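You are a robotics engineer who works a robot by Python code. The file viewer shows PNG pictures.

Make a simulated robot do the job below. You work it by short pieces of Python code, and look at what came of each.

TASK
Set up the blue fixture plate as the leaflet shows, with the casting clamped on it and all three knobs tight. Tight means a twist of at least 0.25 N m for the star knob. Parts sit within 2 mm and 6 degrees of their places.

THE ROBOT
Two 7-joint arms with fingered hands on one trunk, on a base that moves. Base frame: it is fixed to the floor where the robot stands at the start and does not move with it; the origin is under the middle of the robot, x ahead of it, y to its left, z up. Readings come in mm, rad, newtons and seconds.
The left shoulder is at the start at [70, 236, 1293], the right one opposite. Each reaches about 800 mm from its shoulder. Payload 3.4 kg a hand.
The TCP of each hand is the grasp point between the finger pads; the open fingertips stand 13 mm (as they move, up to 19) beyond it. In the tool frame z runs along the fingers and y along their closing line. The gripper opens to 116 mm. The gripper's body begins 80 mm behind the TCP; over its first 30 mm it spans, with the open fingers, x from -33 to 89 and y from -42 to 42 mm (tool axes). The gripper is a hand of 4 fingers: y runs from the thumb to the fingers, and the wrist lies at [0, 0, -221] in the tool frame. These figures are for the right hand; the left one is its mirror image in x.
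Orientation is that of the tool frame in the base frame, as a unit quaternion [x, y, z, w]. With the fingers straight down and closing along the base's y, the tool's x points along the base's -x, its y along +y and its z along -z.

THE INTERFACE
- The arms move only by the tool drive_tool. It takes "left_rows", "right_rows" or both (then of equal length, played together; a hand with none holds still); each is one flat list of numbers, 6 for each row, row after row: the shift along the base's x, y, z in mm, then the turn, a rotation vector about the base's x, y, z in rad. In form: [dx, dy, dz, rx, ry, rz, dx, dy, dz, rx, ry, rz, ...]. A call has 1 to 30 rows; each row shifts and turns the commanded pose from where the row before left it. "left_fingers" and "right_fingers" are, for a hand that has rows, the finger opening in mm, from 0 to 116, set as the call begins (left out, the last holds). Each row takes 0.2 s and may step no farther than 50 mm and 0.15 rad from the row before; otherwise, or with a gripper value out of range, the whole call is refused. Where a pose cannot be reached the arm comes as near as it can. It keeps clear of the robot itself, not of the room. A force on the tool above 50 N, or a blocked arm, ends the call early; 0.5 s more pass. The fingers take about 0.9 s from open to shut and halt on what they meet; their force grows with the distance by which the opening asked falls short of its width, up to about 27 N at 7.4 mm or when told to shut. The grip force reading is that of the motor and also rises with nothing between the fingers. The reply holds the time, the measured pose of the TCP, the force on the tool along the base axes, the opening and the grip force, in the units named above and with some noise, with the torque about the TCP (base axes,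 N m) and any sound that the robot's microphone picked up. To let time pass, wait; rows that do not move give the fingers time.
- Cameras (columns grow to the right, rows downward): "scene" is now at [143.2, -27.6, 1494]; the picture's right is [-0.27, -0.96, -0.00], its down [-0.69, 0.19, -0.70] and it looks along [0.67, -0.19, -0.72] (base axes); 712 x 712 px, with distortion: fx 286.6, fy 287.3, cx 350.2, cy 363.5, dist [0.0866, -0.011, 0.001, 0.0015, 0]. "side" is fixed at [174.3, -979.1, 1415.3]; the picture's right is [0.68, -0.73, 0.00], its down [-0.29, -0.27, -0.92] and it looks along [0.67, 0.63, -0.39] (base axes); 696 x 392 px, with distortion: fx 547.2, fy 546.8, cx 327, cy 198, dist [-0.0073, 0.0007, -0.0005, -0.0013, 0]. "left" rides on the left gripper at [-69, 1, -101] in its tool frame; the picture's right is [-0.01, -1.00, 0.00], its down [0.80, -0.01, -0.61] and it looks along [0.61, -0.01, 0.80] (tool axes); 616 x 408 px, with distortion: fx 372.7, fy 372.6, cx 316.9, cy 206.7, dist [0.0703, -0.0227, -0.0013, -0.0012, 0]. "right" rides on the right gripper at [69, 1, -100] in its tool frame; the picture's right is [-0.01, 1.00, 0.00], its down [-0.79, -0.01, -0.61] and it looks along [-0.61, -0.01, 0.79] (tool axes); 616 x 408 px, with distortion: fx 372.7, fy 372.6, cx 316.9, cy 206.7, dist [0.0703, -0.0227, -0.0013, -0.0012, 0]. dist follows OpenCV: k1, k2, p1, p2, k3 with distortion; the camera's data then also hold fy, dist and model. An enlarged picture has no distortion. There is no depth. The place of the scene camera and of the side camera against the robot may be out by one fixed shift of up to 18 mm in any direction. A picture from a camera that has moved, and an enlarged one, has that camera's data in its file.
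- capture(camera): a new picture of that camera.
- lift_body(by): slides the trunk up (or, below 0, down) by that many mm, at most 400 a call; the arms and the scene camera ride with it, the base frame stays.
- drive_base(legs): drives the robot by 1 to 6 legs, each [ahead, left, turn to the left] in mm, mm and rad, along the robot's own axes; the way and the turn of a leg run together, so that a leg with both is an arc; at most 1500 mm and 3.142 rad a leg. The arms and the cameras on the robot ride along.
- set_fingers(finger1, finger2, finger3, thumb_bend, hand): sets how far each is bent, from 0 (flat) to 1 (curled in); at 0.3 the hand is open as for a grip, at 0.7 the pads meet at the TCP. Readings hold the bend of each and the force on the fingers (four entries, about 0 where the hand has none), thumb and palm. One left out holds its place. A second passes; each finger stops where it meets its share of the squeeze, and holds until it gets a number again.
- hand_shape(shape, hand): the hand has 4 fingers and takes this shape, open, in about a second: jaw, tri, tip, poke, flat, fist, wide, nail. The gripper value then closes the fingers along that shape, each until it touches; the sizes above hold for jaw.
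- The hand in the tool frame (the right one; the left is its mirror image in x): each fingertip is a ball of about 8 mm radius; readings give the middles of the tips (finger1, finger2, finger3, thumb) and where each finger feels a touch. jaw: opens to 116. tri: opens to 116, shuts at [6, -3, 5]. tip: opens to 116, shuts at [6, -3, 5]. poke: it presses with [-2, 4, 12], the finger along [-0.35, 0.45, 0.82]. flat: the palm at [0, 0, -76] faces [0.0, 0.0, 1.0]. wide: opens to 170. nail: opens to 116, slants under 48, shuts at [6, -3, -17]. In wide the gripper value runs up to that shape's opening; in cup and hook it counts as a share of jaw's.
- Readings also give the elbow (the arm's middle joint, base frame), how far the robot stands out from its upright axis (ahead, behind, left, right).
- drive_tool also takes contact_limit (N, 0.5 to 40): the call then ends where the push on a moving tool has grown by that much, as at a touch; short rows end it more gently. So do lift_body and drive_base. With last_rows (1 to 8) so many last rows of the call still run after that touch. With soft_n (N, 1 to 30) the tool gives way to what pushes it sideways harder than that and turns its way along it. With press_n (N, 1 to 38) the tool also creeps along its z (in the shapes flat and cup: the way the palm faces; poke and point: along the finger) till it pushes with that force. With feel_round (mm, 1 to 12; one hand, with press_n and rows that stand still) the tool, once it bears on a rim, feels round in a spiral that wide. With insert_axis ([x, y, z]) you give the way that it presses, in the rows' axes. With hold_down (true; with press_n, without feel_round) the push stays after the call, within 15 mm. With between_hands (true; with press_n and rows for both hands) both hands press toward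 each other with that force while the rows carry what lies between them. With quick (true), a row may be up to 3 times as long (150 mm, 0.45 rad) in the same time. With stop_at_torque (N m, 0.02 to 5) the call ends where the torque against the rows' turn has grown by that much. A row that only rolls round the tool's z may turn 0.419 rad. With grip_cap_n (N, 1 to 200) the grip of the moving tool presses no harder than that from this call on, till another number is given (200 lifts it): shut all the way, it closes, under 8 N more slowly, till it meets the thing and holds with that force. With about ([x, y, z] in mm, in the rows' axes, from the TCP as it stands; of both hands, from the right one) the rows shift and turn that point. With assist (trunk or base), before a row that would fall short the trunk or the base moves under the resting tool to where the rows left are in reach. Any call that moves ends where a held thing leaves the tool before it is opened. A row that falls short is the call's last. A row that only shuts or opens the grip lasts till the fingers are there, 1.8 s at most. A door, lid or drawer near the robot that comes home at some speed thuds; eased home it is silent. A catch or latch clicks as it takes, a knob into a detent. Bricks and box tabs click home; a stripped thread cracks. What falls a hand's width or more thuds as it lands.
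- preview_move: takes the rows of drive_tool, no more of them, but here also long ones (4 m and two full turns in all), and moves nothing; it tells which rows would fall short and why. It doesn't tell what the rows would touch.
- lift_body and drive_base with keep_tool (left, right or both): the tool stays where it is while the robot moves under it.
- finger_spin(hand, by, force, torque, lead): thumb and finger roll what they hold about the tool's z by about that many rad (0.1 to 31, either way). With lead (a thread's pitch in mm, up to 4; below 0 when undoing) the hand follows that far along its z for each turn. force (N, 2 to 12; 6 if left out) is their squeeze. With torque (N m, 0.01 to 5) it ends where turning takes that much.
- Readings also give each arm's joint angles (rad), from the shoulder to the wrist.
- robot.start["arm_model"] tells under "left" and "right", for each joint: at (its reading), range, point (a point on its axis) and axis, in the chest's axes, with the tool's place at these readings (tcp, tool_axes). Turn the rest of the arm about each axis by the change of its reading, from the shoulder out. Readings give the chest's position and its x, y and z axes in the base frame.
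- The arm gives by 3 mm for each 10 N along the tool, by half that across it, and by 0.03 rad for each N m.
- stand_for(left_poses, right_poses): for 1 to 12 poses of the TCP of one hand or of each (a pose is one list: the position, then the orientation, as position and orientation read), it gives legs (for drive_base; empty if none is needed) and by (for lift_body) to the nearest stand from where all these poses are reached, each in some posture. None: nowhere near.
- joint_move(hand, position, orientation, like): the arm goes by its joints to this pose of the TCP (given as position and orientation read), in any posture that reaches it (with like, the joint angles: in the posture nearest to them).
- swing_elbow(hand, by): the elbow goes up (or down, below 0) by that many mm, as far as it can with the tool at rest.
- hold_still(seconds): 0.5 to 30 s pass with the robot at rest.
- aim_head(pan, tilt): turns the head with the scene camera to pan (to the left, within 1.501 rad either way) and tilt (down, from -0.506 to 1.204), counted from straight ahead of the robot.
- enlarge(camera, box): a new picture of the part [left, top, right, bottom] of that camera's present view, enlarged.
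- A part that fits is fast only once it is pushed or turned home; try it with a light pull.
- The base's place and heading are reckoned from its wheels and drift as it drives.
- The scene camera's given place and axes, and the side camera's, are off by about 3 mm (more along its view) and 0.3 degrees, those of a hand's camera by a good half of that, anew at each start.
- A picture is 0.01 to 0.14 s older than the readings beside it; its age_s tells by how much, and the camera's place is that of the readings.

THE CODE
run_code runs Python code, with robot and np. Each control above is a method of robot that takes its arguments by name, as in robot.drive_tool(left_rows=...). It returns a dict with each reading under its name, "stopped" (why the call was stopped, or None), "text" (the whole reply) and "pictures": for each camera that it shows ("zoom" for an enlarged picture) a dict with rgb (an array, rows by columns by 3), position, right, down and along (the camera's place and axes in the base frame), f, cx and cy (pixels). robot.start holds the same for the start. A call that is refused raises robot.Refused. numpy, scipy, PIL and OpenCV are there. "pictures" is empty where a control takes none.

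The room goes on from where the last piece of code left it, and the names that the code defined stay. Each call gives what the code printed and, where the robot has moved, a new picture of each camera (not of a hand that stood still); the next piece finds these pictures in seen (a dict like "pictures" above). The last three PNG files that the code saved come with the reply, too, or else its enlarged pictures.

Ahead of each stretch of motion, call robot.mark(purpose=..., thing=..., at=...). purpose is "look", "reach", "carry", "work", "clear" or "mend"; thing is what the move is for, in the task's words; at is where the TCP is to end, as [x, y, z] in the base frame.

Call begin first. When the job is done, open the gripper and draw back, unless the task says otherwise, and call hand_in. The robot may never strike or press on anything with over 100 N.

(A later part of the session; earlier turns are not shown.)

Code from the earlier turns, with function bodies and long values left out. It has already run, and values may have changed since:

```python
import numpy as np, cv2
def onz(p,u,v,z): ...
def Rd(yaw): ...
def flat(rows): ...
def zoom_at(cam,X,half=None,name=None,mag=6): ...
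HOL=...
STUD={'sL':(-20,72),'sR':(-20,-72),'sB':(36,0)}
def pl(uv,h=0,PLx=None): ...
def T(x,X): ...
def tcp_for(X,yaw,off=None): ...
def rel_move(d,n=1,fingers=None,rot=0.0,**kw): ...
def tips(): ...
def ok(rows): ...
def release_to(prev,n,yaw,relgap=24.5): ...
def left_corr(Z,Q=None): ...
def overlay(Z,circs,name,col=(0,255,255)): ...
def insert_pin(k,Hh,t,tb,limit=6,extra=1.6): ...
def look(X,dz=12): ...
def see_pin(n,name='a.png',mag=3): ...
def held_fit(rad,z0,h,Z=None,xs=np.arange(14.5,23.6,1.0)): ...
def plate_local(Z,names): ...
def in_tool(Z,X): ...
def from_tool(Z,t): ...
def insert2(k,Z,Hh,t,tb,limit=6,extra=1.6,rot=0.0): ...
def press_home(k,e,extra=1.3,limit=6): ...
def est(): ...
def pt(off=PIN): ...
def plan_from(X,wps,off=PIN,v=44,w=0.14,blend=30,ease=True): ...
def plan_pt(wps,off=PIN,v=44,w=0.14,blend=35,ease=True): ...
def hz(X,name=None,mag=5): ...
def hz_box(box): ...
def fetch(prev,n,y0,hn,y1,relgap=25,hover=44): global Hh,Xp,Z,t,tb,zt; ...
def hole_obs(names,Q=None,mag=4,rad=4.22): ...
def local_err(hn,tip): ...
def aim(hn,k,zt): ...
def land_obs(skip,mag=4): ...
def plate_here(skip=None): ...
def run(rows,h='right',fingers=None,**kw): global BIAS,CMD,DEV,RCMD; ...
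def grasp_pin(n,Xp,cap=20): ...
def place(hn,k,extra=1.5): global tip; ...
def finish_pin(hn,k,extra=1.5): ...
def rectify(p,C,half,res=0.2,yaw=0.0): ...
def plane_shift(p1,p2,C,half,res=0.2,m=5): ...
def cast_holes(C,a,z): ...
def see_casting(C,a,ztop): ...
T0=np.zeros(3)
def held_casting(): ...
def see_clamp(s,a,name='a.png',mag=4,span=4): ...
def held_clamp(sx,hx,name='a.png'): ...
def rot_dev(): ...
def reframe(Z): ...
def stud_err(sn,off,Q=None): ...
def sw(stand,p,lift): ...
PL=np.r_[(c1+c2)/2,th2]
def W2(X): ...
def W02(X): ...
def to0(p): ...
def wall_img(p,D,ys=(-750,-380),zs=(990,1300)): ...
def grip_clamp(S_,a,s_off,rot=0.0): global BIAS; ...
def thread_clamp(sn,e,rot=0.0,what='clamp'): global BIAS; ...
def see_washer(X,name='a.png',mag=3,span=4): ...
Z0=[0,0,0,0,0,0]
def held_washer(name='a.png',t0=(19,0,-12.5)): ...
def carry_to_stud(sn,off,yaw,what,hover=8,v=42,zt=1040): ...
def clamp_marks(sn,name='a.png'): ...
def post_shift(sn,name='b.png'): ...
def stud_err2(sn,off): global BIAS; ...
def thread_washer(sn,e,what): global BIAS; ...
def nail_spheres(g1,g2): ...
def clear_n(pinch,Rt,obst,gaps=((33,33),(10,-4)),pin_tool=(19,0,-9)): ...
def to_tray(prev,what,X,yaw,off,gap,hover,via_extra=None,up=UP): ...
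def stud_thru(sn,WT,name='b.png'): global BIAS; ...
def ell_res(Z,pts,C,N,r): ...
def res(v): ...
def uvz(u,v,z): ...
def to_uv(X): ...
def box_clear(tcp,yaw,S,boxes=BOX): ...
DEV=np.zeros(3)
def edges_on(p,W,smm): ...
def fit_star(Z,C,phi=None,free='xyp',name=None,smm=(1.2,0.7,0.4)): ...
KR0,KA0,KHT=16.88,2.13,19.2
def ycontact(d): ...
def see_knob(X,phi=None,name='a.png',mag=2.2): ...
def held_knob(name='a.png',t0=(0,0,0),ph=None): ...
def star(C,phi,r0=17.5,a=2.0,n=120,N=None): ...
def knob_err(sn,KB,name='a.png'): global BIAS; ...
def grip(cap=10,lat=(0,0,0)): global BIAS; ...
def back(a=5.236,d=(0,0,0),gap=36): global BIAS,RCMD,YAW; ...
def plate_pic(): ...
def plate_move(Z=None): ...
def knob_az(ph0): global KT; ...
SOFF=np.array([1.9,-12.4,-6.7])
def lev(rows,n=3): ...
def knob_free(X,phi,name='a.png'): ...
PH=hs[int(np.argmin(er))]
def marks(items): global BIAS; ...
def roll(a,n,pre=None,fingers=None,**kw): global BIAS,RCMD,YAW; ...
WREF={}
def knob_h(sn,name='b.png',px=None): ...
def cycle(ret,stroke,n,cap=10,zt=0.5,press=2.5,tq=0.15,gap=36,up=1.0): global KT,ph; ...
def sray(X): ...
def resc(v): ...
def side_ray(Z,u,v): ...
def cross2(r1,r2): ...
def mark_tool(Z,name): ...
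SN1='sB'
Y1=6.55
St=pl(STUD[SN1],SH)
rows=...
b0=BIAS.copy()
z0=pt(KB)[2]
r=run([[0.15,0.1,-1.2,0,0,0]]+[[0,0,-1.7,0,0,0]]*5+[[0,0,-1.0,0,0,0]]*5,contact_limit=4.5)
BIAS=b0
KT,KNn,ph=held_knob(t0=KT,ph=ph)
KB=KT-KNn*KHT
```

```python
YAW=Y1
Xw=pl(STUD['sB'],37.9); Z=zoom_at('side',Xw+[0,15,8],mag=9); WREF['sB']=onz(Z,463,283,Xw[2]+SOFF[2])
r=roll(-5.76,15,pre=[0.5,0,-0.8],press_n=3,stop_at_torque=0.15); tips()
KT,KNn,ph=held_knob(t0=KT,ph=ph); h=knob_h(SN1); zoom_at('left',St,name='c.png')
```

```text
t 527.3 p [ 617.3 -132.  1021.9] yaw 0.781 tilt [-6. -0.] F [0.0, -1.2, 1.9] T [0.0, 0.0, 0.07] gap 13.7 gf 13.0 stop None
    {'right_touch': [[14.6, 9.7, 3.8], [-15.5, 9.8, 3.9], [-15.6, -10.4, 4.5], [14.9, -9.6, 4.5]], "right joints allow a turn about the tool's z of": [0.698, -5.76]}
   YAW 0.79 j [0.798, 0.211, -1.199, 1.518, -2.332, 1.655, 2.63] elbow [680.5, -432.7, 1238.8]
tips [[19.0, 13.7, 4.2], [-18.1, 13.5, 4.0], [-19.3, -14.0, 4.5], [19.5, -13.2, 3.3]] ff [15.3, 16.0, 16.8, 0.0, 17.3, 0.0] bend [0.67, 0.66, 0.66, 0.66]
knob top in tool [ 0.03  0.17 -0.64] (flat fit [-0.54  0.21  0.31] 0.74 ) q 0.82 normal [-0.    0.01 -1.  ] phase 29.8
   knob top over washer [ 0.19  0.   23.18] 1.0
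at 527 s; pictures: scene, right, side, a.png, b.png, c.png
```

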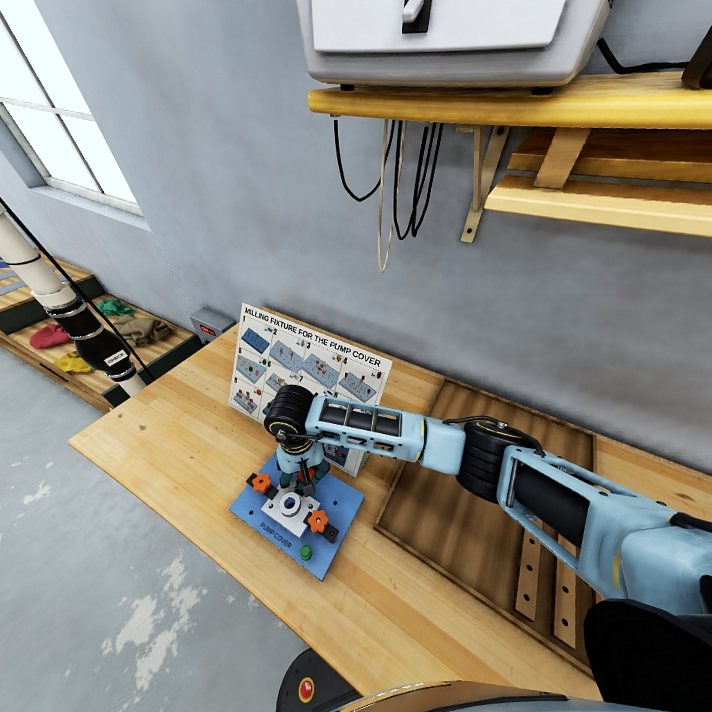

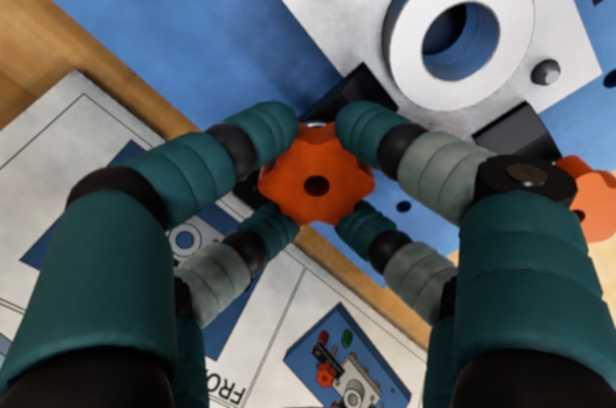

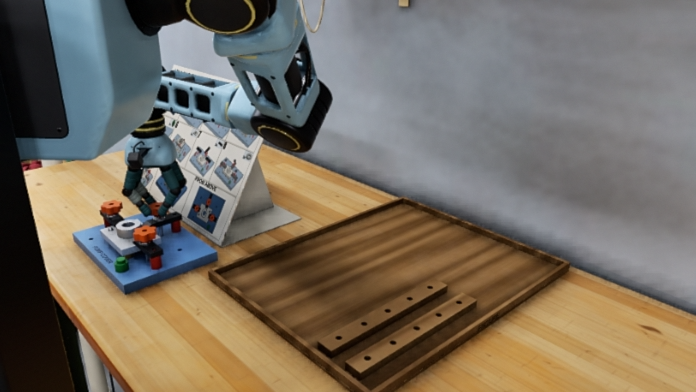

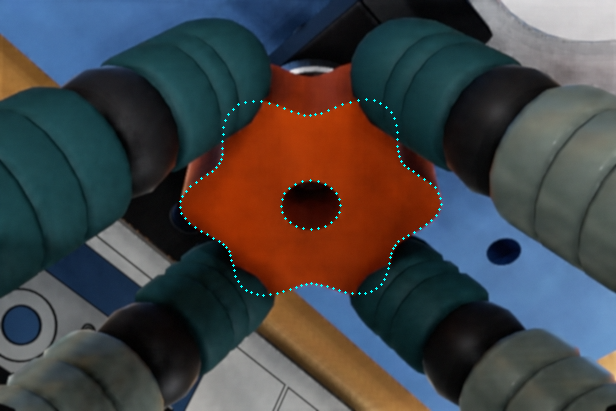

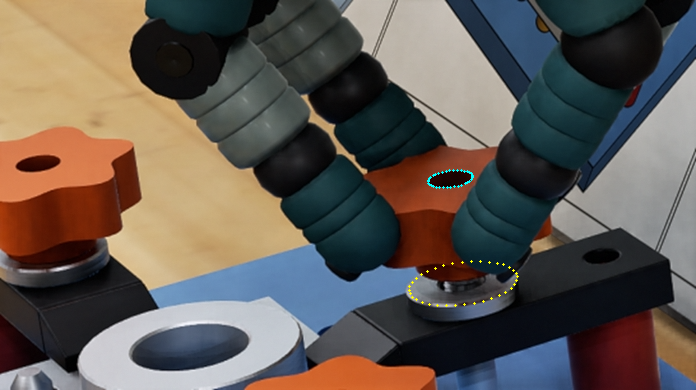

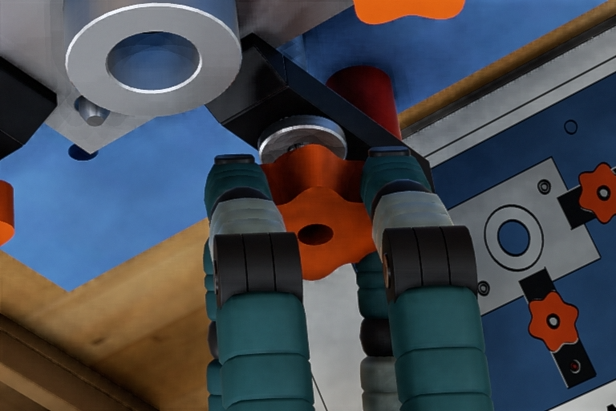

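```python
for k in range(3):
    r=cycle(5.76,5.76,15,zt=1.5,gap=35,press=2)
    if r['stopped']: break
zoom_at('left',St,name='c.png')
```

```text
t 531.3 p [ 617.6 -131.7 1025.5] yaw 0.269 tilt [-3.  4.] F [-0.7, 0.7, -0.5] T [0.0, -0.01, 0.02] gap 36.3 gf 0.0 stop None
    {"right joints allow a turn about the tool's z of": [6.283, 0.0]}
     dev [ 0.44 -0.25 -0.31] rot [4. 3. 2.] bias [-0.31  1.62 -2.26]
   YAW 6.55 j [1.339, 0.241, -1.843, 1.527, -1.796, 1.234, -2.908] elbow [729.3, -400.4, 1349.9]
knob [ 616.33 -131.98 1023.07    1.3 ] 0.97 in tool [-0.09 -0.37  1.37] phase 59.3 offset [ 0.18 -0.33 -1.37] DEV [ 0.44 -0.25 -0.31]
t 532.7 p [ 617.5 -131.3 1023.2] yaw 0.265 tilt [-3.  4.] F [-0.6, -0.7, 1.0] T [0.0, -0.03, -0.01] gap 16.6 gf 9.9 stop None
    {'right_touch': [[14.9, 10.8, 4.4], [-14.0, 9.9, 4.3], [-14.5, -11.1, 3.4], [14.4, -10.3, 4.3]], "right joints allow a turn about the tool's z of": [6.283, 0.0]}
     dev [ 1.04  0.91 -1.68] rot [ 4.  3. -2.] bias [-0.21  1.82 -2.51]
tips [[19.2, 15.3, 4.2], [-18.9, 14.2, 3.9], [-18.8, -15.3, 4.4], [19.6, -14.9, 3.7]] ff [6.5, 5.6, 7.0, 0.0, 5.7, 0.1] bend [0.66, 0.66, 0.66, 0.64]
t 536.4 p [ 616.7 -130.4 1020.4] yaw 0.780 tilt [-2. -1.] F [0.7, -0.1, 3.1] T [0.0, -0.04, 0.02] gap 17.4 gf 10.3 stop None
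    {'right_touch': [[15.6, 9.6, 3.5], [-15.5, 10.4, 3.8], [-15.4, -9.7, 3.6], [14.8, -10.7, 4.0]], "right joints allow a turn about the tool's z of": [0.698, -5.76]}
   YAW 0.79 j [0.855, 0.227, -1.269, 1.513, -2.271, 1.614, 2.665] elbow [686.9, -428.2, 1246.1]
tips [[19.3, 14.1, 2.7], [-18.9, 14.2, 3.9], [-19.3, -14.3, 4.2], [19.6, -14.9, 3.7]] ff [10.1, 9.1, 12.2, 0.0, 8.8, 0.0] bend [0.66, 0.67, 0.66, 0.64]
knob top in tool [ 0.86 -0.53  0.2 ] (flat fit [ 0.69 -0.52  0.5 ] 0.83 ) q 0.85 normal [-0.   -0.01 -1.  ] phase 0.9
   knob top over washer [ 0.18  0.   22.03] 1.0
t 540.4 p [ 617.3 -131.2 1023.4] yaw 0.263 tilt [-3.  4.] F [0.0, 0.4, 0.5] T [0.0, 0.0, 0.03] gap 34.9 gf 0.0 stop None
    {"right joints allow a turn about the tool's z of": [6.283, 0.0]}
     dev [ 0.89 -0.46 -0.17] rot [ 4.  3. -4.] bias [-0.23  1.58 -2.24]
   YAW 6.55 j [1.354, 0.237, -1.864, 1.527, -1.78, 1.218, -2.899] elbow [727.0, -396.8, 1356.7]
knob [ 616.29 -131.08 1020.74    0.93] 0.98 in tool [-0.1  -0.35  2.31] phase 37.9 offset [ 0.19 -0.31 -2.31] DEV [ 0.89 -0.46 -0.17]
t 541.9 p [ 617.9 -133.2 1022. ] yaw 0.261 tilt [-3.  4.] F [0.5, 0.8, -0.4] T [0.02, 0.02, -0.01] gap 15.7 gf 7.5 stop None
    {'right_touch': [[14.2, 11.0, 3.5], [-14.5, 12.4, 3.8], [-13.9, -11.5, 4.0], [13.9, -10.9, 3.7]], "right joints allow a turn about the tool's z of": [6.283, 0.0]}
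     dev [ 0.83 -1.48 -0.32] rot [ 4.  3. -6.] bias [-0.24  1.4  -2.27]
tips [[19.2, 15.1, 3.5], [-20.1, 15.6, 3.6], [-19.6, -13.7, 4.9], [18.6, -14.4, 3.3]] ff [5.3, 6.1, 5.1, 0.0, 5.5, 0.0] bend [0.65, 0.65, 0.66, 0.65]
t 545.5 p [ 616.9 -133.  1020.3] yaw 0.790 tilt [-6. -0.] F [-0.2, 2.4, 1.4] T [0.01, 0.01, 0.08] gap 15.0 gf 9.9 stop None
    {'right_touch': [[13.6, 9.7, 3.8], [-14.3, 12.6, 4.1], [-14.1, -11.2, 2.3], [13.8, -11.2, 3.9]], "right joints allow a turn about the tool's z of": [0.698, -5.76]}
   YAW 0.79 j [0.885, 0.244, -1.309, 1.52, -2.232, 1.588, 2.676] elbow [693.8, -429.9, 1252.5]
tips [[19.2, 12.9, 3.8], [-19.0, 15.2, 4.1], [-19.4, -14.3, 2.7], [18.8, -13.0, 4.6]] ff [11.5, 10.9, 11.5, 0.1, 8.9, 0.1] bend [0.67, 0.65, 0.66, 0.65]
knob top in tool [0.09 0.09 0.24] (flat fit [-0.08  0.06  0.5 ] 0.9 ) q 0.88 normal [-0.    0.02 -1.  ] phase 40.1
   knob top over washer [ 0.2   0.   20.93] 1.0
t 549.3 p [ 617.7 -132.  1020. ] yaw 0.265 tilt [-1.  4.] F [0.2, 0.0, -0.2] T [-0.01, -0.01, 0.01] gap 35.5 gf 0.0 stop None
    {"right joints allow a turn about the tool's z of": [6.283, 0.0]}
     dev [ 0.46  0.29 -1.43] rot [ 4.  1. -2.] bias [-0.31  1.72 -2.46]
   YAW 6.55 j [1.363, 0.236, -1.878, 1.529, -1.775, 1.208, -2.896] elbow [728.4, -395.1, 1356.9]
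knob [ 616.44 -131.45 1020.48    1.49] 0.97 in tool [0.04 0.61 1.94] phase 10.2 offset [-0.2   0.58 -1.94] DEV [ 0.46  0.29 -1.43]
t 550.8 p [ 618.9 -131.9 1020.4] yaw 0.263 tilt [-1.  4.] F [1.0, 1.0, -0.2] T [0.02, 0.01, -0.04] gap 17.8 gf 7.0 stop None
    {'right_touch': [[13.4, 13.5, 3.7], [-12.5, 12.5, 4.5], [-12.8, -11.3, 4.7], [15.6, -12.2, 3.9]], "right joints allow a turn about the tool's z of": [6.283, 0.0]}
     dev [ 1.55  0.53 -1.37] rot [ 4.  1. -4.] bias [-0.12  1.76 -2.45]
tips [[18.8, 17.2, 3.8], [-18.9, 15.0, 4.1], [-19.1, -14.7, 5.4], [16.8, -17.2, 4.2]] ff [2.4, 3.2, 2.6, 0.0, 3.4, 0.0] bend [0.64, 0.65, 0.66, 0.63]
t 554.4 p [ 618.6 -131.9 1018.1] yaw 0.786 tilt [-4.  0.] F [0.3, 0.1, 1.7] T [0.02, 0.02, 0.0] gap 17.2 gf 9.9 stop None
    {'right_touch': [[14.1, 11.8, 3.7], [-13.7, 10.6, 4.2], [-13.6, -9.8, 3.7], [14.5, -12.1, 3.1]], "right joints allow a turn about the tool's z of": [0.698, -5.76]}
   YAW 0.79 j [0.901, 0.241, -1.33, 1.51, -2.22, 1.574, 2.686] elbow [696.6, -428.9, 1257.6]
tips [[19.6, 14.9, 4.5], [-18.6, 13.5, 3.5], [-19.3, -13.0, 3.3], [18.9, -15.1, 3.9]] ff [9.8, 9.6, 9.5, 0.0, 8.5, 0.0] bend [0.66, 0.67, 0.67, 0.64]
knob top in tool [ 1.01 -0.04 -0.16] (flat fit [ 0.66 -0.05  0.5 ] 0.81 ) q 0.9 normal [ 0. -0. -1.] phase 11.8
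   knob top over washer [ 0.19  0.   19.79] 1.0
at 554 s; pictures: scene, right, side, a.png, b.png, c.png
```

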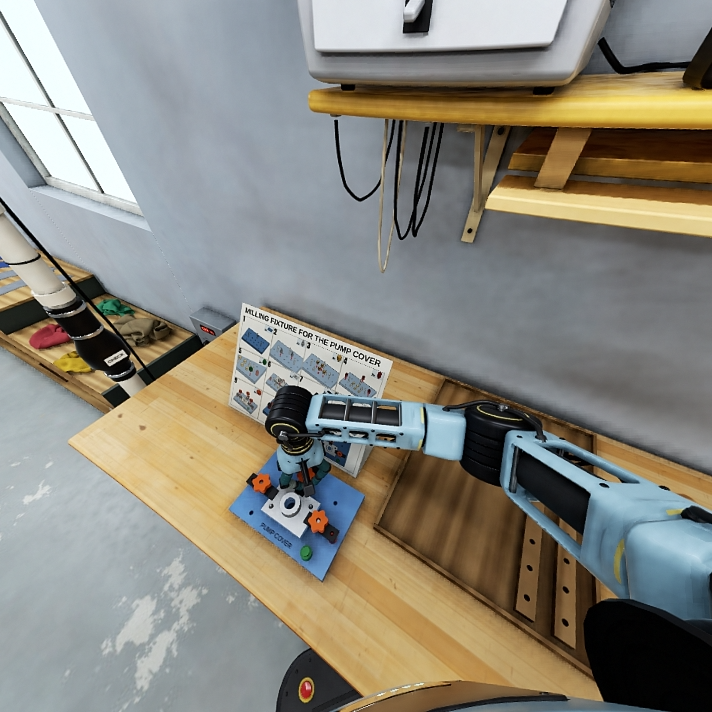

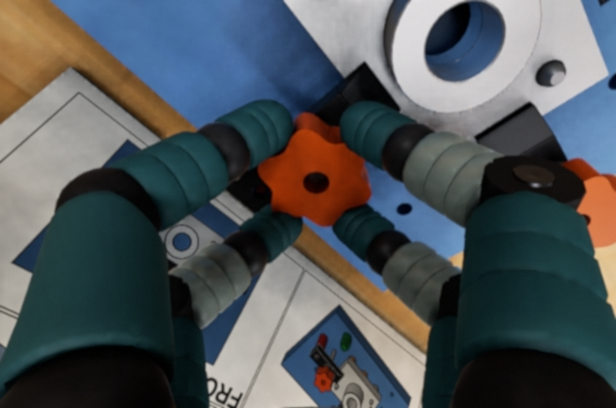

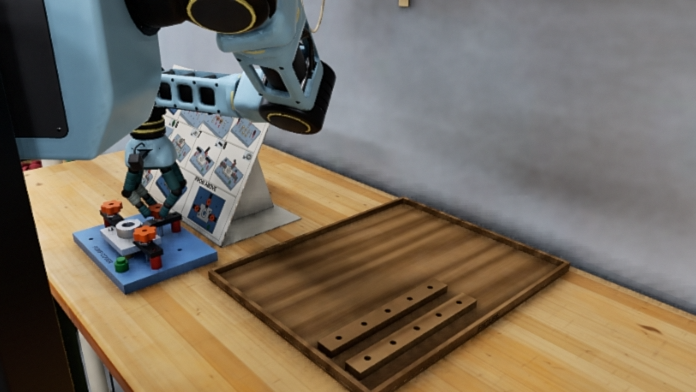

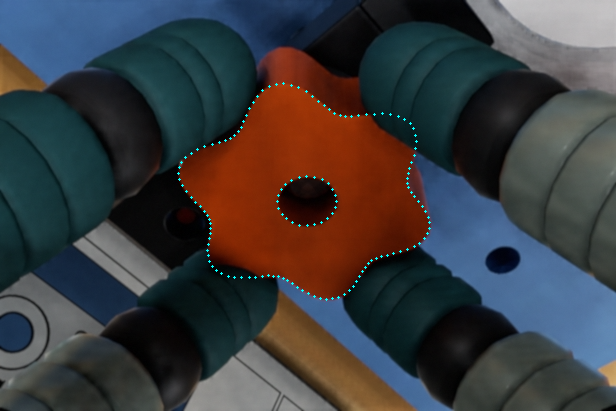

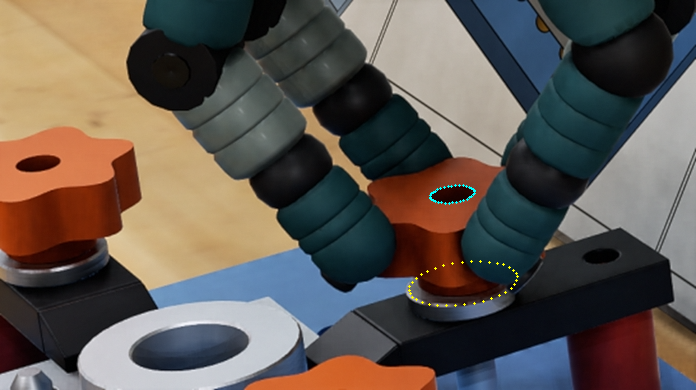

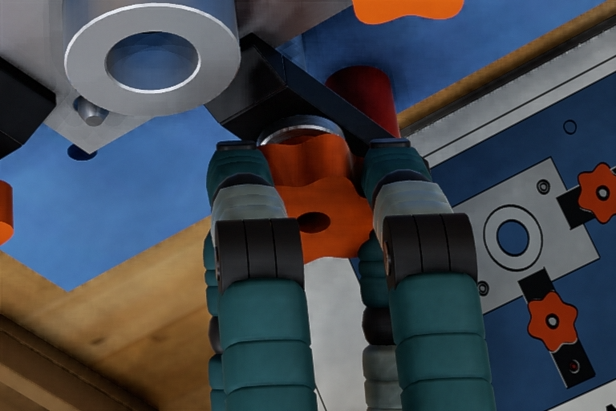

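```python
robot.mark(purpose='work',thing='tighten the third star knob',at=[float(v) for v in est()[0]+[0,0,-1]])
PREF=plate_pic()
ret=5.236+np.radians((ph+30)%60-30)
r=cycle(ret,ret,28,cap=25,zt=1.5,gap=35,press=1.5,tq=0.25,up=0.8); plate_move()
zoom_at('left',St,name='c.png')
```

```text
t 558.0 p [ 617.4 -131.9 1020.5] yaw -0.054 tilt [0. 2.] F [0.0, 0.8, 0.3] T [0.03, 0.01, 0.0] gap 34.9 gf 0.1 stop None
    {"right joints allow a turn about the tool's z of": [6.109, -0.349]}
     dev [-0.13  0.41  0.14] rot [ 2. -0. -2.] bias [-0.41  1.74 -2.19]
   YAW 6.231 j [1.353, 0.232, -1.869, 1.522, -1.78, 1.216, -2.581] elbow [729.2, -396.0, 1353.9]
knob [ 617.46 -131.96 1018.16    1.01] 1.0 in tool [-0.02 -0.12  2.43] phase 0.6 offset [ 0.01 -0.12 -2.43] DEV [-0.13  0.41  0.14]
t 559.9 p [ 617.3 -132.6 1019.6] yaw -0.056 tilt [0. 2.] F [0.5, 0.6, 0.5] T [0.08, -0.02, 0.01] gap 15.3 gf 17.7 stop None
    {'right_touch': [[14.6, 11.4, 3.9], [-15.1, 9.7, 3.6], [-15.0, -9.7, 3.5], [15.4, -8.7, 3.1]], "right joints allow a turn about the tool's z of": [6.109, -0.349]}
     dev [-0.18 -0.19 -0.96] rot [ 2. -0. -4.] bias [-0.42  1.63 -2.38]
tips [[19.0, 14.4, 4.1], [-18.5, 14.1, 3.8], [-19.0, -12.8, 3.2], [19.6, -12.4, 3.1]] ff [17.5, 16.0, 16.5, 0.0, 15.4, 0.0] bend [0.66, 0.66, 0.67, 0.65]
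t 565.1 p [ 616.9 -132.  1017.7] yaw 2.128 tilt [-9. -4.] F [-1.6, 2.3, -0.1] T [0.11, 0.04, 0.1] gap 15.4 gf 24.5 stop stopped in row 22 (right hand): the torque grew by the amount asked; the commanded pose is now the measured one
    {'right_touch': [[14.9, 8.9, 3.2], [-15.0, 10.7, 3.0], [-15.6, -9.5, 3.8], [15.7, -8.9, 2.4]], "right joints allow a turn about the tool's z of": [1.92, -4.538], 'stopped in row 22 (right hand)': 'the torque grew by the amount asked; the commanded pose is now the measured one'}
   YAW 2.128 j [1.054, 0.267, -1.52, 1.511, -2.058, 1.452, 1.421] elbow [712.7, -419.8, 1286.6]
tips [[18.6, 11.9, 3.4], [-20.3, 12.5, 4.0], [-19.2, -12.3, 4.1], [20.6, -9.9, 2.6]] ff [35.8, 26.5, 41.3, 0.0, 25.1, 0.0] bend [0.68, 0.67, 0.67, 0.66]
knob top in tool [-0.1  -0.29 -0.73] (flat fit [-0.86 -0.28  0.5 ] 0.61 ) q 0.79 normal [-0.01  0.02 -1.  ] phase 5.3
   knob top over washer [ 0.6   0.   24.61] 0.5
   plate corners moved (mm in picture, match): [(np.float64(0.0), np.float64(0.0), 1.0), (np.float64(0.0), np.float64(0.0), 1.0), (np.float64(0.0), np.float64(0.0), 1.0)]
at 565 s; pictures: scene, right, side, a.png, b.png, c.png
```

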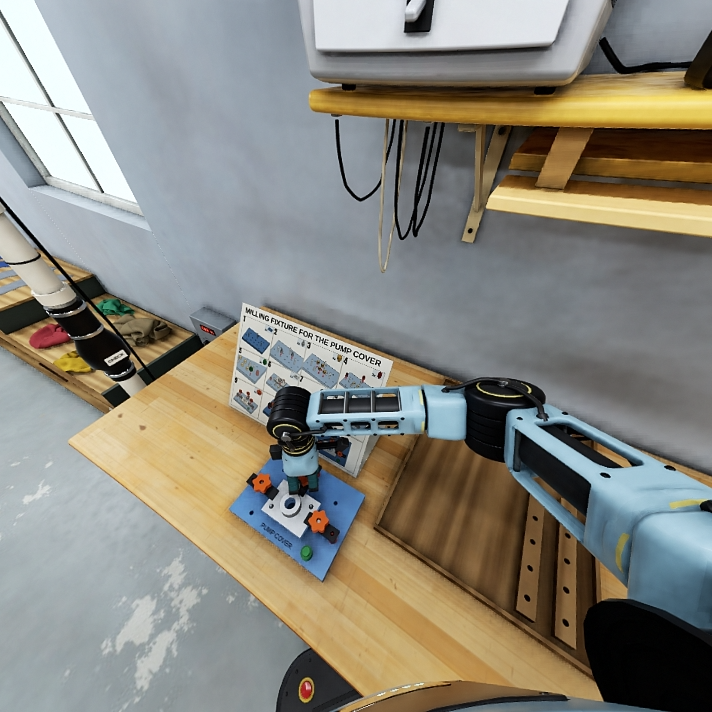

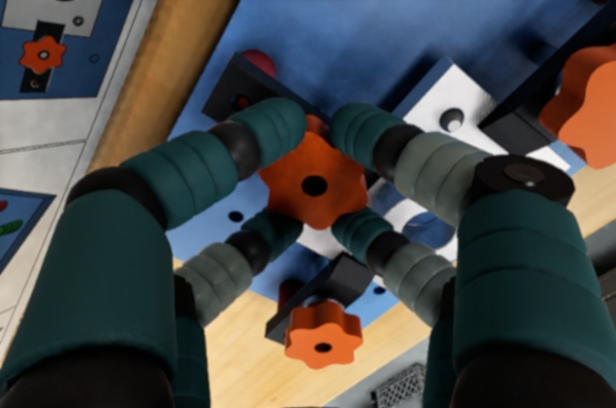

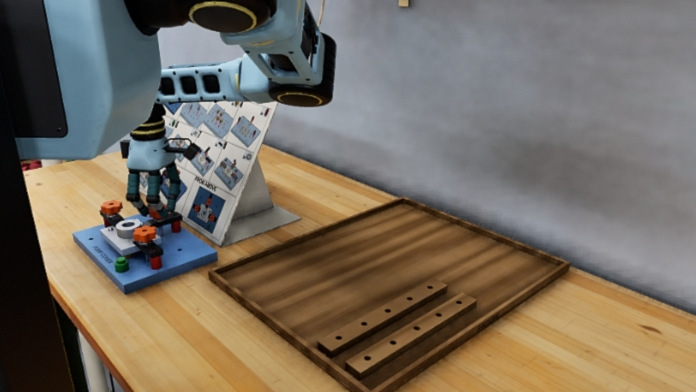

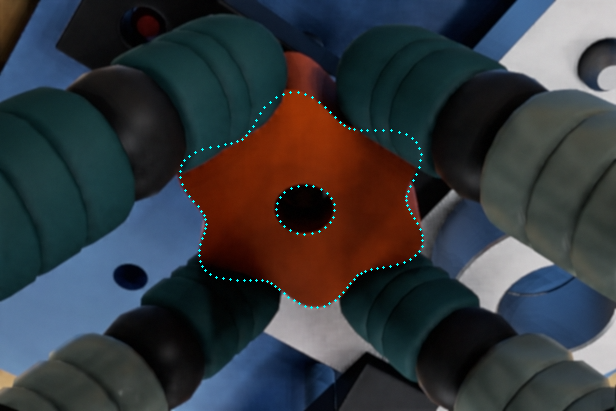

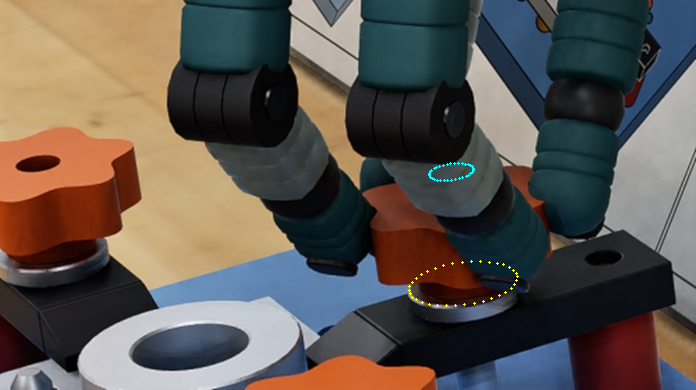

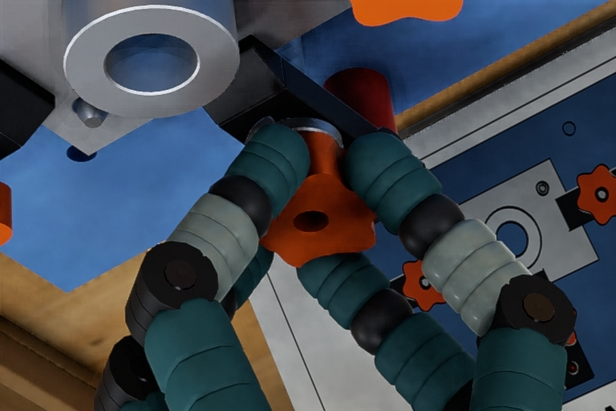

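```python
y0=YAW; ph0=ph
r=roll(-0.36,8,stop_at_torque=0.48); tips()
KT,N_,ph=held_knob(t0=KT,ph=(ph+3)%60); print('hand turned',np.degrees(y0-YAW),'knob turned',np.degrees(y0-YAW)-((ph-ph0+30)%60-30)); plate_move()
```

```text
t 568.8 p [ 617.  -131.7 1017.5] yaw 1.781 tilt [-5.  4.] F [1.9, 0.4, 2.1] T [0.05, -0.01, 0.52] gap 15.3 gf 25.1 stop None
    {'right_touch': [[15.3, 9.2, 3.0], [-13.5, 10.3, 2.5], [-15.3, -8.6, 4.2], [16.0, -8.4, 2.1]], "right joints allow a turn about the tool's z of": [1.571, -4.887]}
     dev [0.37 0.16 0.07] rot [ 4.  5. 12.] bias [-0.33  1.69 -2.2 ]
   YAW 1.768 j [1.018, 0.262, -1.478, 1.51, -2.096, 1.477, 1.754] elbow [706.6, -424.3, 1279.3]
tips [[19.7, 11.2, 2.8], [-19.0, 11.3, 3.1], [-19.2, -12.3, 4.1], [20.6, -9.9, 2.6]] ff [47.9, 24.0, 48.6, 0.1, 24.3, 0.0] bend [0.68, 0.68, 0.68, 0.66]
knob top in tool [ 0.01 -0.34 -0.75] (flat fit [ 0.01 -0.39 -0.73] 0.76 ) q 0.81 normal [ 0.    0.02 -1.  ] phase 10.3
hand turned 20.62648062470963 knob turned 15.590627591686065
   plate corners moved (mm in picture, match): [(np.float64(0.0), np.float64(0.0), 1.0), (np.float64(0.0), np.float64(0.0), 1.0), (np.float64(0.0), np.float64(0.0), 1.0)]
at 569 s; pictures: scene, right, side, a.png
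```

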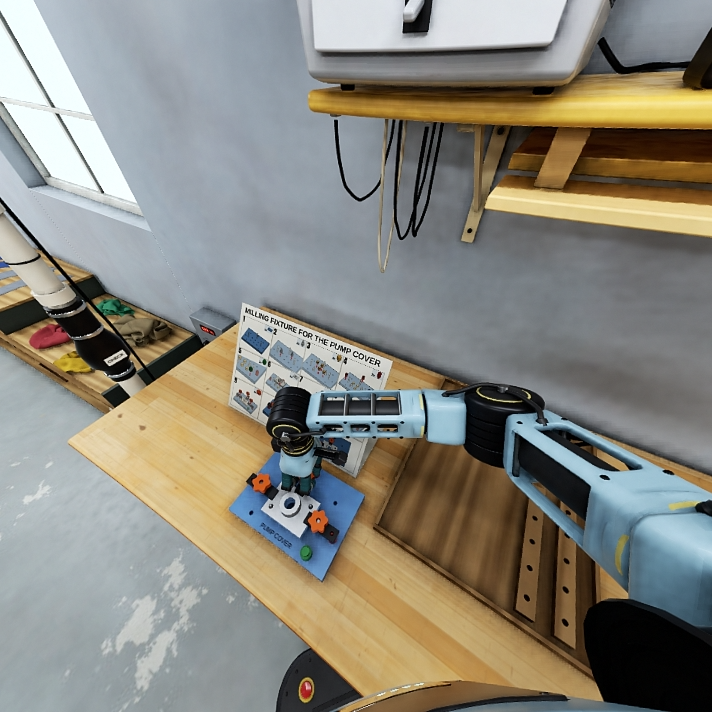

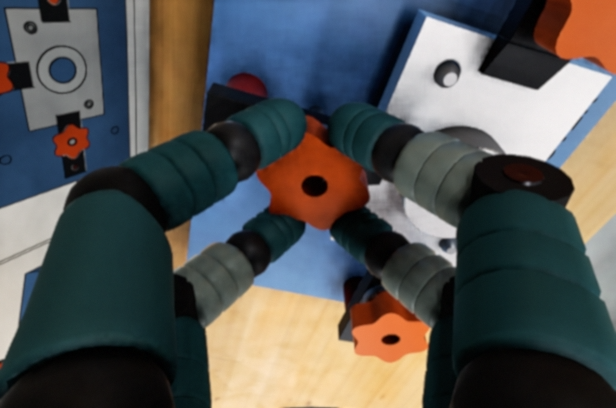

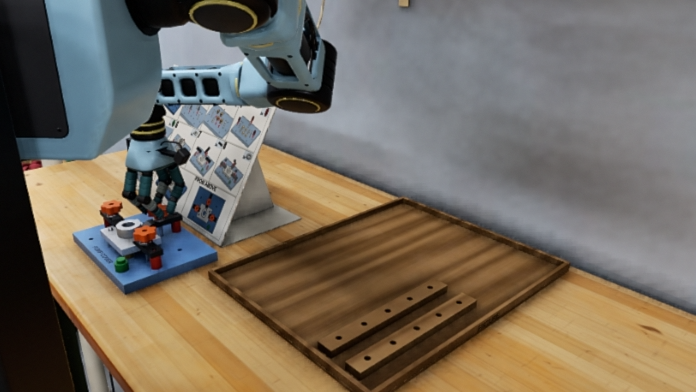

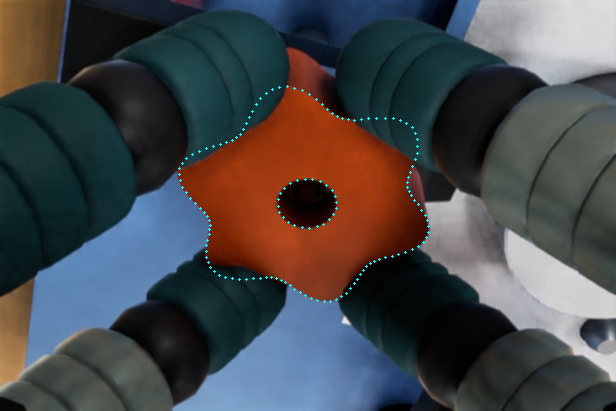

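```python
robot.mark(purpose='clear',thing='third star knob',at=[float(v) for v in est()[0]+[0,0,27]])
r=run([[0,0,1.5,0,0,0],[0,0,10,0,0,0],[0,0,15,0,0,0]],fingers=34); tips()
SN1='sR'; K1=pl(STUD['sR'],38+19.0); YK=np.radians(113.6)
robot.mark(purpose='reach',thing='first star knob, to check that it is still tight',at=[float(v) for v in K1])
rows=lev(plan_pt([(np.r_[K1[:2],1046],YK),(K1+[0,0,21],YK)],off=T0,v=30,blend=12)); print(len(rows))
if ok(rows):
    r=run(rows); RCMD=Rd(YK); YAW=YK; tips()
    Kp,phi,q=knob_free(K1,YK)
    zoom_at('side',pl((-20,0),30),name='b.png',mag=5); zoom_at('left',pl((-20,0),30),name='c.png',mag=5)
```

```text
t 569.9 p [ 616.5 -133.1 1043.5] yaw 1.765 tilt [-6.  2.] F [-0.8, -0.3, -0.2] T [-0.03, 0.0, 0.05] gap 34.3 gf 0.1 stop None
    {"right joints allow a turn about the tool's z of": [1.571, -4.887]}
     dev [ 0.19 -0.53 -0.24] rot [ 2.  6. -3.] bias [-0.36  1.57 -2.25]
tips [[19.3, 24.7, 4.6], [-18.4, 25.1, 4.5], [-18.8, -25.5, 4.7], [19.6, -25.1, 4.3]] ff [0.1, 0.0, 0.0, 0.0, 0.0, 0.1] bend [0.58, 0.58, 0.58, 0.59]
levelling by [-4.  6.  1.]
5
t 572.3 p [ 556.6 -200.  1037.2] yaw 1.982 tilt [-12. -11.] F [-1.2, -0.8, 0.1] T [0.02, 0.02, 0.03] gap 33.5 gf 0.1 stop None
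    {"right joints allow a turn about the tool's z of": [1.745, -4.887]}
     dev [ 1.16  0.1  -1.51] rot [-6.  7. -2.] bias [-0.15  1.59 -2.52]
tips [[19.3, 24.7, 4.6], [-18.4, 25.1, 4.5], [-19.8, -25.0, 4.9], [19.6, -25.1, 4.3]] ff [0.0, 0.0, 0.1, 0.1, 0.0, 0.0] bend [0.58, 0.58, 0.58, 0.59]
knob [ 553.34 -199.11 1018.7     2.02] 0.97 in tool [-1.48  1.75 19.44] phase 1.9 offset [ -2.2    0.66 -19.44] DEV [ 1.16  0.1  -1.51]
at 572 s; pictures: scene, right, side, a.png, b.png, c.png
```

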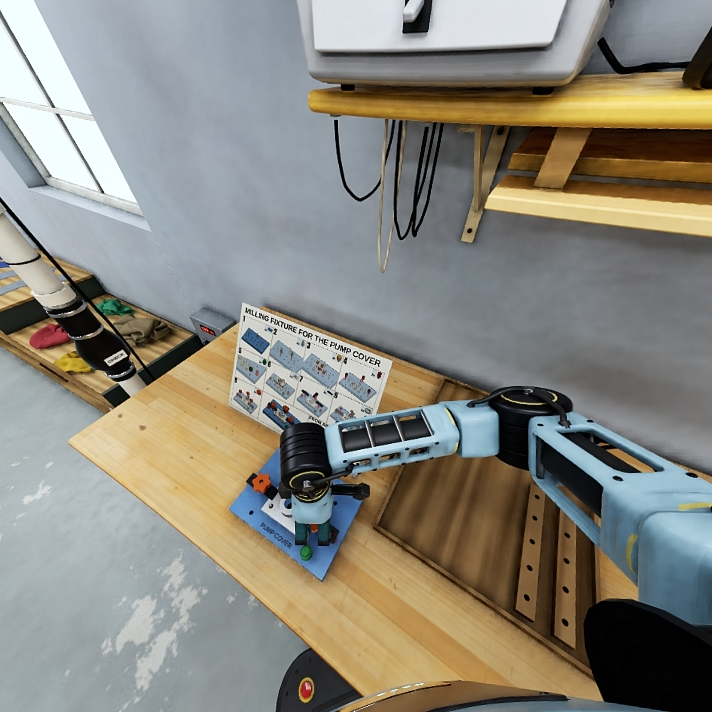

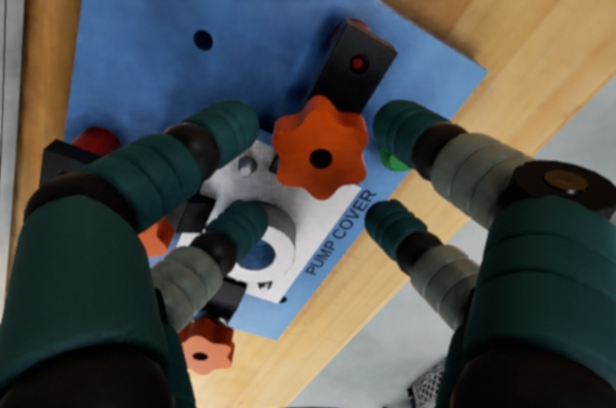

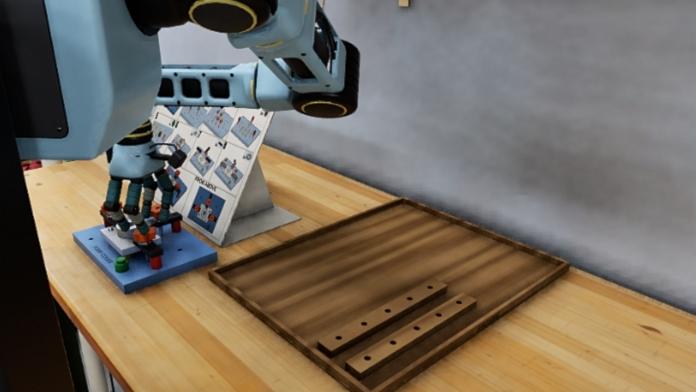

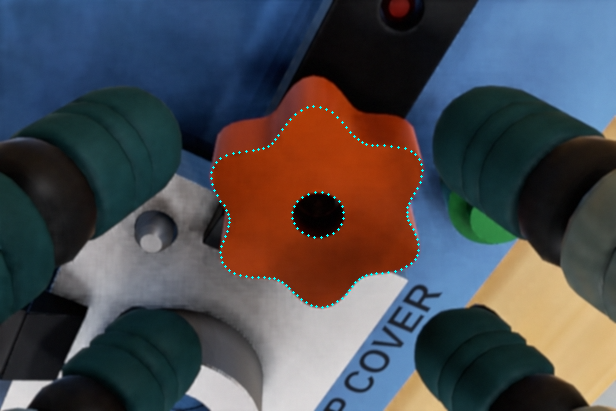

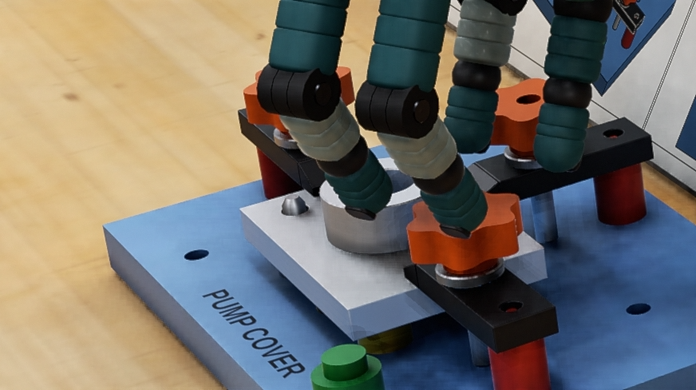

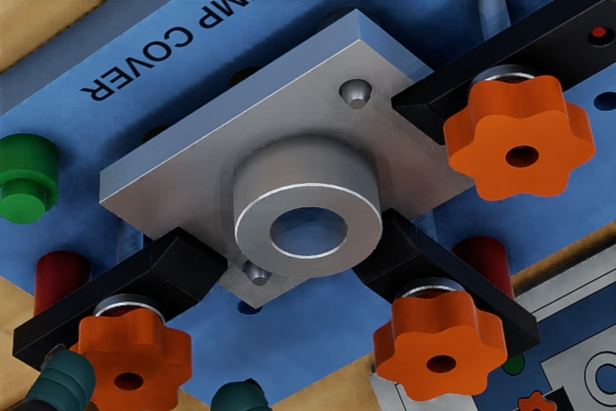

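```python
d=Kp+0.4*DEV+[0,0,0.8]-est()[0]
r=run([[d[0],d[1],-4,0,0,0.02],[0,0,-8,0,0,0],[0,0,d[2]+12+2,0,0,0],[0,0,-2,0,0,0]]); YAW+=0.02; tips()
Kp,phi,q=knob_free(Kp,phi)
d=np.clip(Kp+[0,0,0.8]-est()[0],-1.5,1.5)
if q>0.7 and np.abs(Kp-est()[0])[:2].max()<2.5:
    robot.mark(purpose='work',thing='check and tighten the first star knob',at=[float(v) for v in est()[0]])
    PREF=plate_pic()
    r=grip(25,d)
    KT,N_,ph=held_knob(t0=(0,0,0.3),ph=0.5); y0=YAW; ph0=ph
    r=roll(-0.3,7,stop_at_torque=0.6); tips()
    KT,N_,ph=held_knob(t0=KT,ph=(ph+7)%60); print('hand turned',np.degrees(y0-YAW),'knob turned',np.degrees(y0-YAW)-((ph-ph0+30)%60-30)); plate_move()
```

```text
t 573.5 p [ 554.8 -197.  1017.9] yaw 2.001 tilt [ -6. -10.] F [0.3, -0.1, 0.4] T [-0.02, 0.0, 0.0] gap 33.5 gf 0.0 stop None
    {"right joints allow a turn about the tool's z of": [1.745, -4.887]}
     dev [ 0.43  1.37 -1.39] rot [-10.   6.  -2.] bias [-0.08  1.83 -2.76]
tips [[19.3, 24.7, 4.6], [-18.4, 25.1, 4.5], [-19.8, -25.0, 4.9], [19.6, -25.1, 4.3]] ff [0.0, 0.0, 0.0, 0.1, 0.1, 0.1] bend [0.58, 0.58, 0.58, 0.59]
knob [ 553.7  -199.89 1018.83    2.01] 0.99 in tool [ 0.89  0.61 -0.18] phase 0.7 offset [-0.18 -1.07  0.18] DEV [ 0.43  1.37 -1.39]
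t 574.2 p [ 555.5 -200.6 1018.1] yaw 2.001 tilt [-4. -9.] F [-0.1, 0.4, 0.5] T [0.0, 0.0, 0.0] gap 15.1 gf 0.0 stop None
    {'right_touch': [[12.9, 11.4, 4.9], [-14.4, 12.7, 5.2], [-13.4, -12.0, 5.1], [13.0, -11.5, 4.7]], "right joints allow a turn about the tool's z of": [1.745, -4.887]}
     dev [ 0.99 -0.25 -0.97] rot [-9.  4. -2.] bias [ 0.1   1.79 -2.93]
tips [[19.2, 16.4, 4.3], [-18.5, 16.9, 5.4], [-19.3, -17.2, 5.9], [18.7, -14.8, 5.0]] ff [0.6, 0.9, 0.3, 0.0, 1.4, 0.0] bend [0.64, 0.64, 0.64, 0.66]
knob top in tool [-0.25  0.39  1.1 ] (flat fit [0.25 0.36 0.3 ] 0.95 ) q 0.97 normal [ 0.02  0.   -1.  ] phase 0.7
t 577.4 p [ 555.5 -198.4 1017. ] yaw 1.719 tilt [-17.  -1.] F [-0.6, 2.0, -1.2] T [0.07, 0.0, 0.5] gap 12.8 gf 24.8 stop None
    {'right_touch': [[15.3, 8.3, 3.2], [-14.7, 11.1, 4.0], [-14.8, -9.6, 3.4], [16.4, -7.0, 1.3]], "right joints allow a turn about the tool's z of": [1.396, -5.236]}
     dev [ 1.13  0.64 -2.48] rot [-1. 17. 17.] bias [ 0.12  1.94 -3.2 ]
   YAW 1.703 j [0.922, 0.389, -1.527, 1.876, -2.194, 1.543, 2.047] elbow [716.6, -462.0, 1261.0]
tips [[19.6, 11.3, 2.8], [-19.4, 13.6, 4.1], [-19.5, -12.7, 4.0], [19.5, -8.5, 2.5]] ff [35.1, 22.8, 44.4, 0.1, 26.9, 0.0] bend [0.69, 0.66, 0.67, 0.67]
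knob top in tool [-0.81 -0.21  0.18] (flat fit [-1.57 -0.25  1.1 ] 0.66 ) q 0.73 normal [ 0.    0.01 -1.  ] phase 9.1
hand turned 17.1887338539247 knob turned 8.723972175972019
   plate corners moved (mm in picture, match): [(np.float64(0.0), np.float64(0.0), 1.0), (np.float64(0.0), np.float64(0.0), 1.0), (np.float64(0.0), np.float64(0.0), 1.0)]
at 577 s; pictures: scene, right, side, a.png
```

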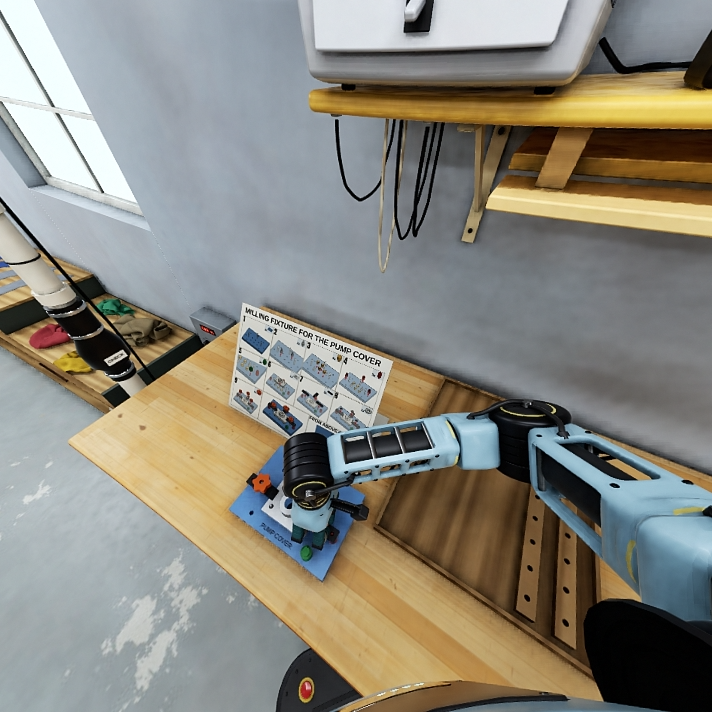

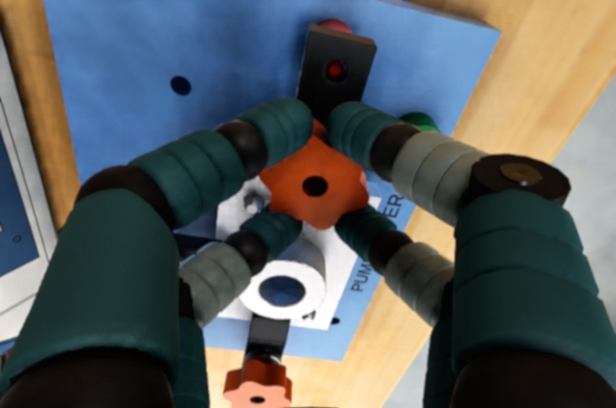

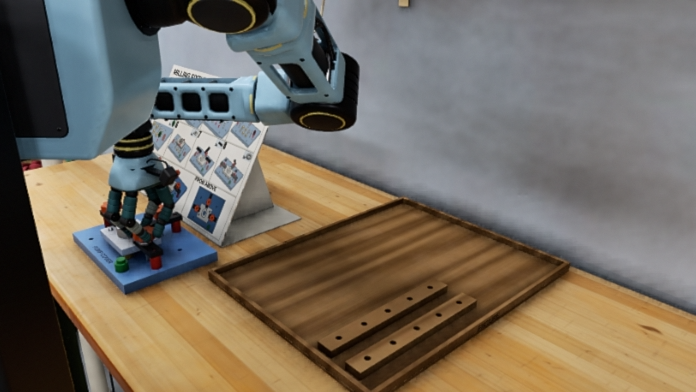

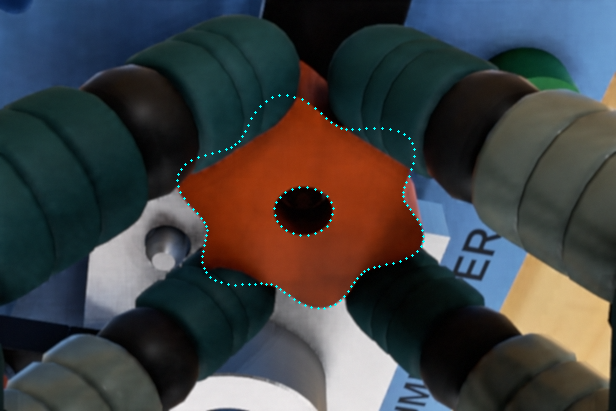

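```python
Xe=np.array([690,-370,1075.])
robot.mark(purpose='clear',thing='the finished fixture',at=[float(v) for v in Xe])
r=run([Z0,[0,0,10,0,0,0],[0,0,20,0,0,0]],fingers=35); tips()
rows=plan_pt([(np.r_[est()[0][:2]+[25,-25],1075],YAW),(Xe,YAW+0.3)],off=T0,v=40,blend=25)
if ok(rows): r=run(rows,fingers=116); tips()
plate_move()
zoom_at('scene',pl((0,0),25),name='a.png',mag=4.6); zoom_at('side',pl((0,-10),25)+[0,10,0],name='b.png',mag=4.2); zoom_at('left',pl((0,0),25),name='c.png',mag=2.8)
```

```text
t 579.9 p [ 552.3 -201.2 1047.5] yaw 1.702 tilt [-15.  -2.] F [0.8, 0.5, 0.0] T [-0.01, 0.02, 0.0] gap 35.9 gf 0.1 stop None
    {"right joints allow a turn about the tool's z of": [1.396, -5.236]}
     dev [-0.54 -1.16 -1.5 ] rot [-2. 15. -0.] bias [-0.17  1.62 -3.03]
tips [[19.2, 26.3, 5.1], [-19.0, 24.5, 4.7], [-19.5, -26.1, 5.1], [17.7, -25.9, 4.7]] ff [0.0, 0.0, 0.0, 0.0, 0.0, 0.0] bend [0.58, 0.58, 0.58, 0.57]
t 582.0 p [ 690.2 -370.6 1075.8] yaw 2.004 tilt [-11.  -2.] F [0.4, 0.3, -0.1] T [-0.01, -0.01, 0.02] gap 116.1 gf 0.1 stop None
    {"right joints allow a turn about the tool's z of": [1.571, -4.363]}
     dev [ 0.5  -0.57  0.22] rot [-2. 11.  1.] bias [-0.08  1.52 -2.99]
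tips [[18.6, 66.2, 5.0], [-18.8, 65.7, 5.0], [-18.7, -66.1, 5.3], [18.1, -66.6, 4.9]] ff [0.0, 0.0, 0.0, 0.0, 0.0, 0.1] bend [0.3, 0.3, 0.3, 0.27]
   plate corners moved (mm in picture, match): [(np.float64(0.0), np.float64(0.0), 1.0), (np.float64(0.0), np.float64(0.0), 1.0), (np.float64(0.0), np.float64(0.0), 0.99)]
at 582 s; pictures: scene, right, side, a.png, b.png, c.png
```

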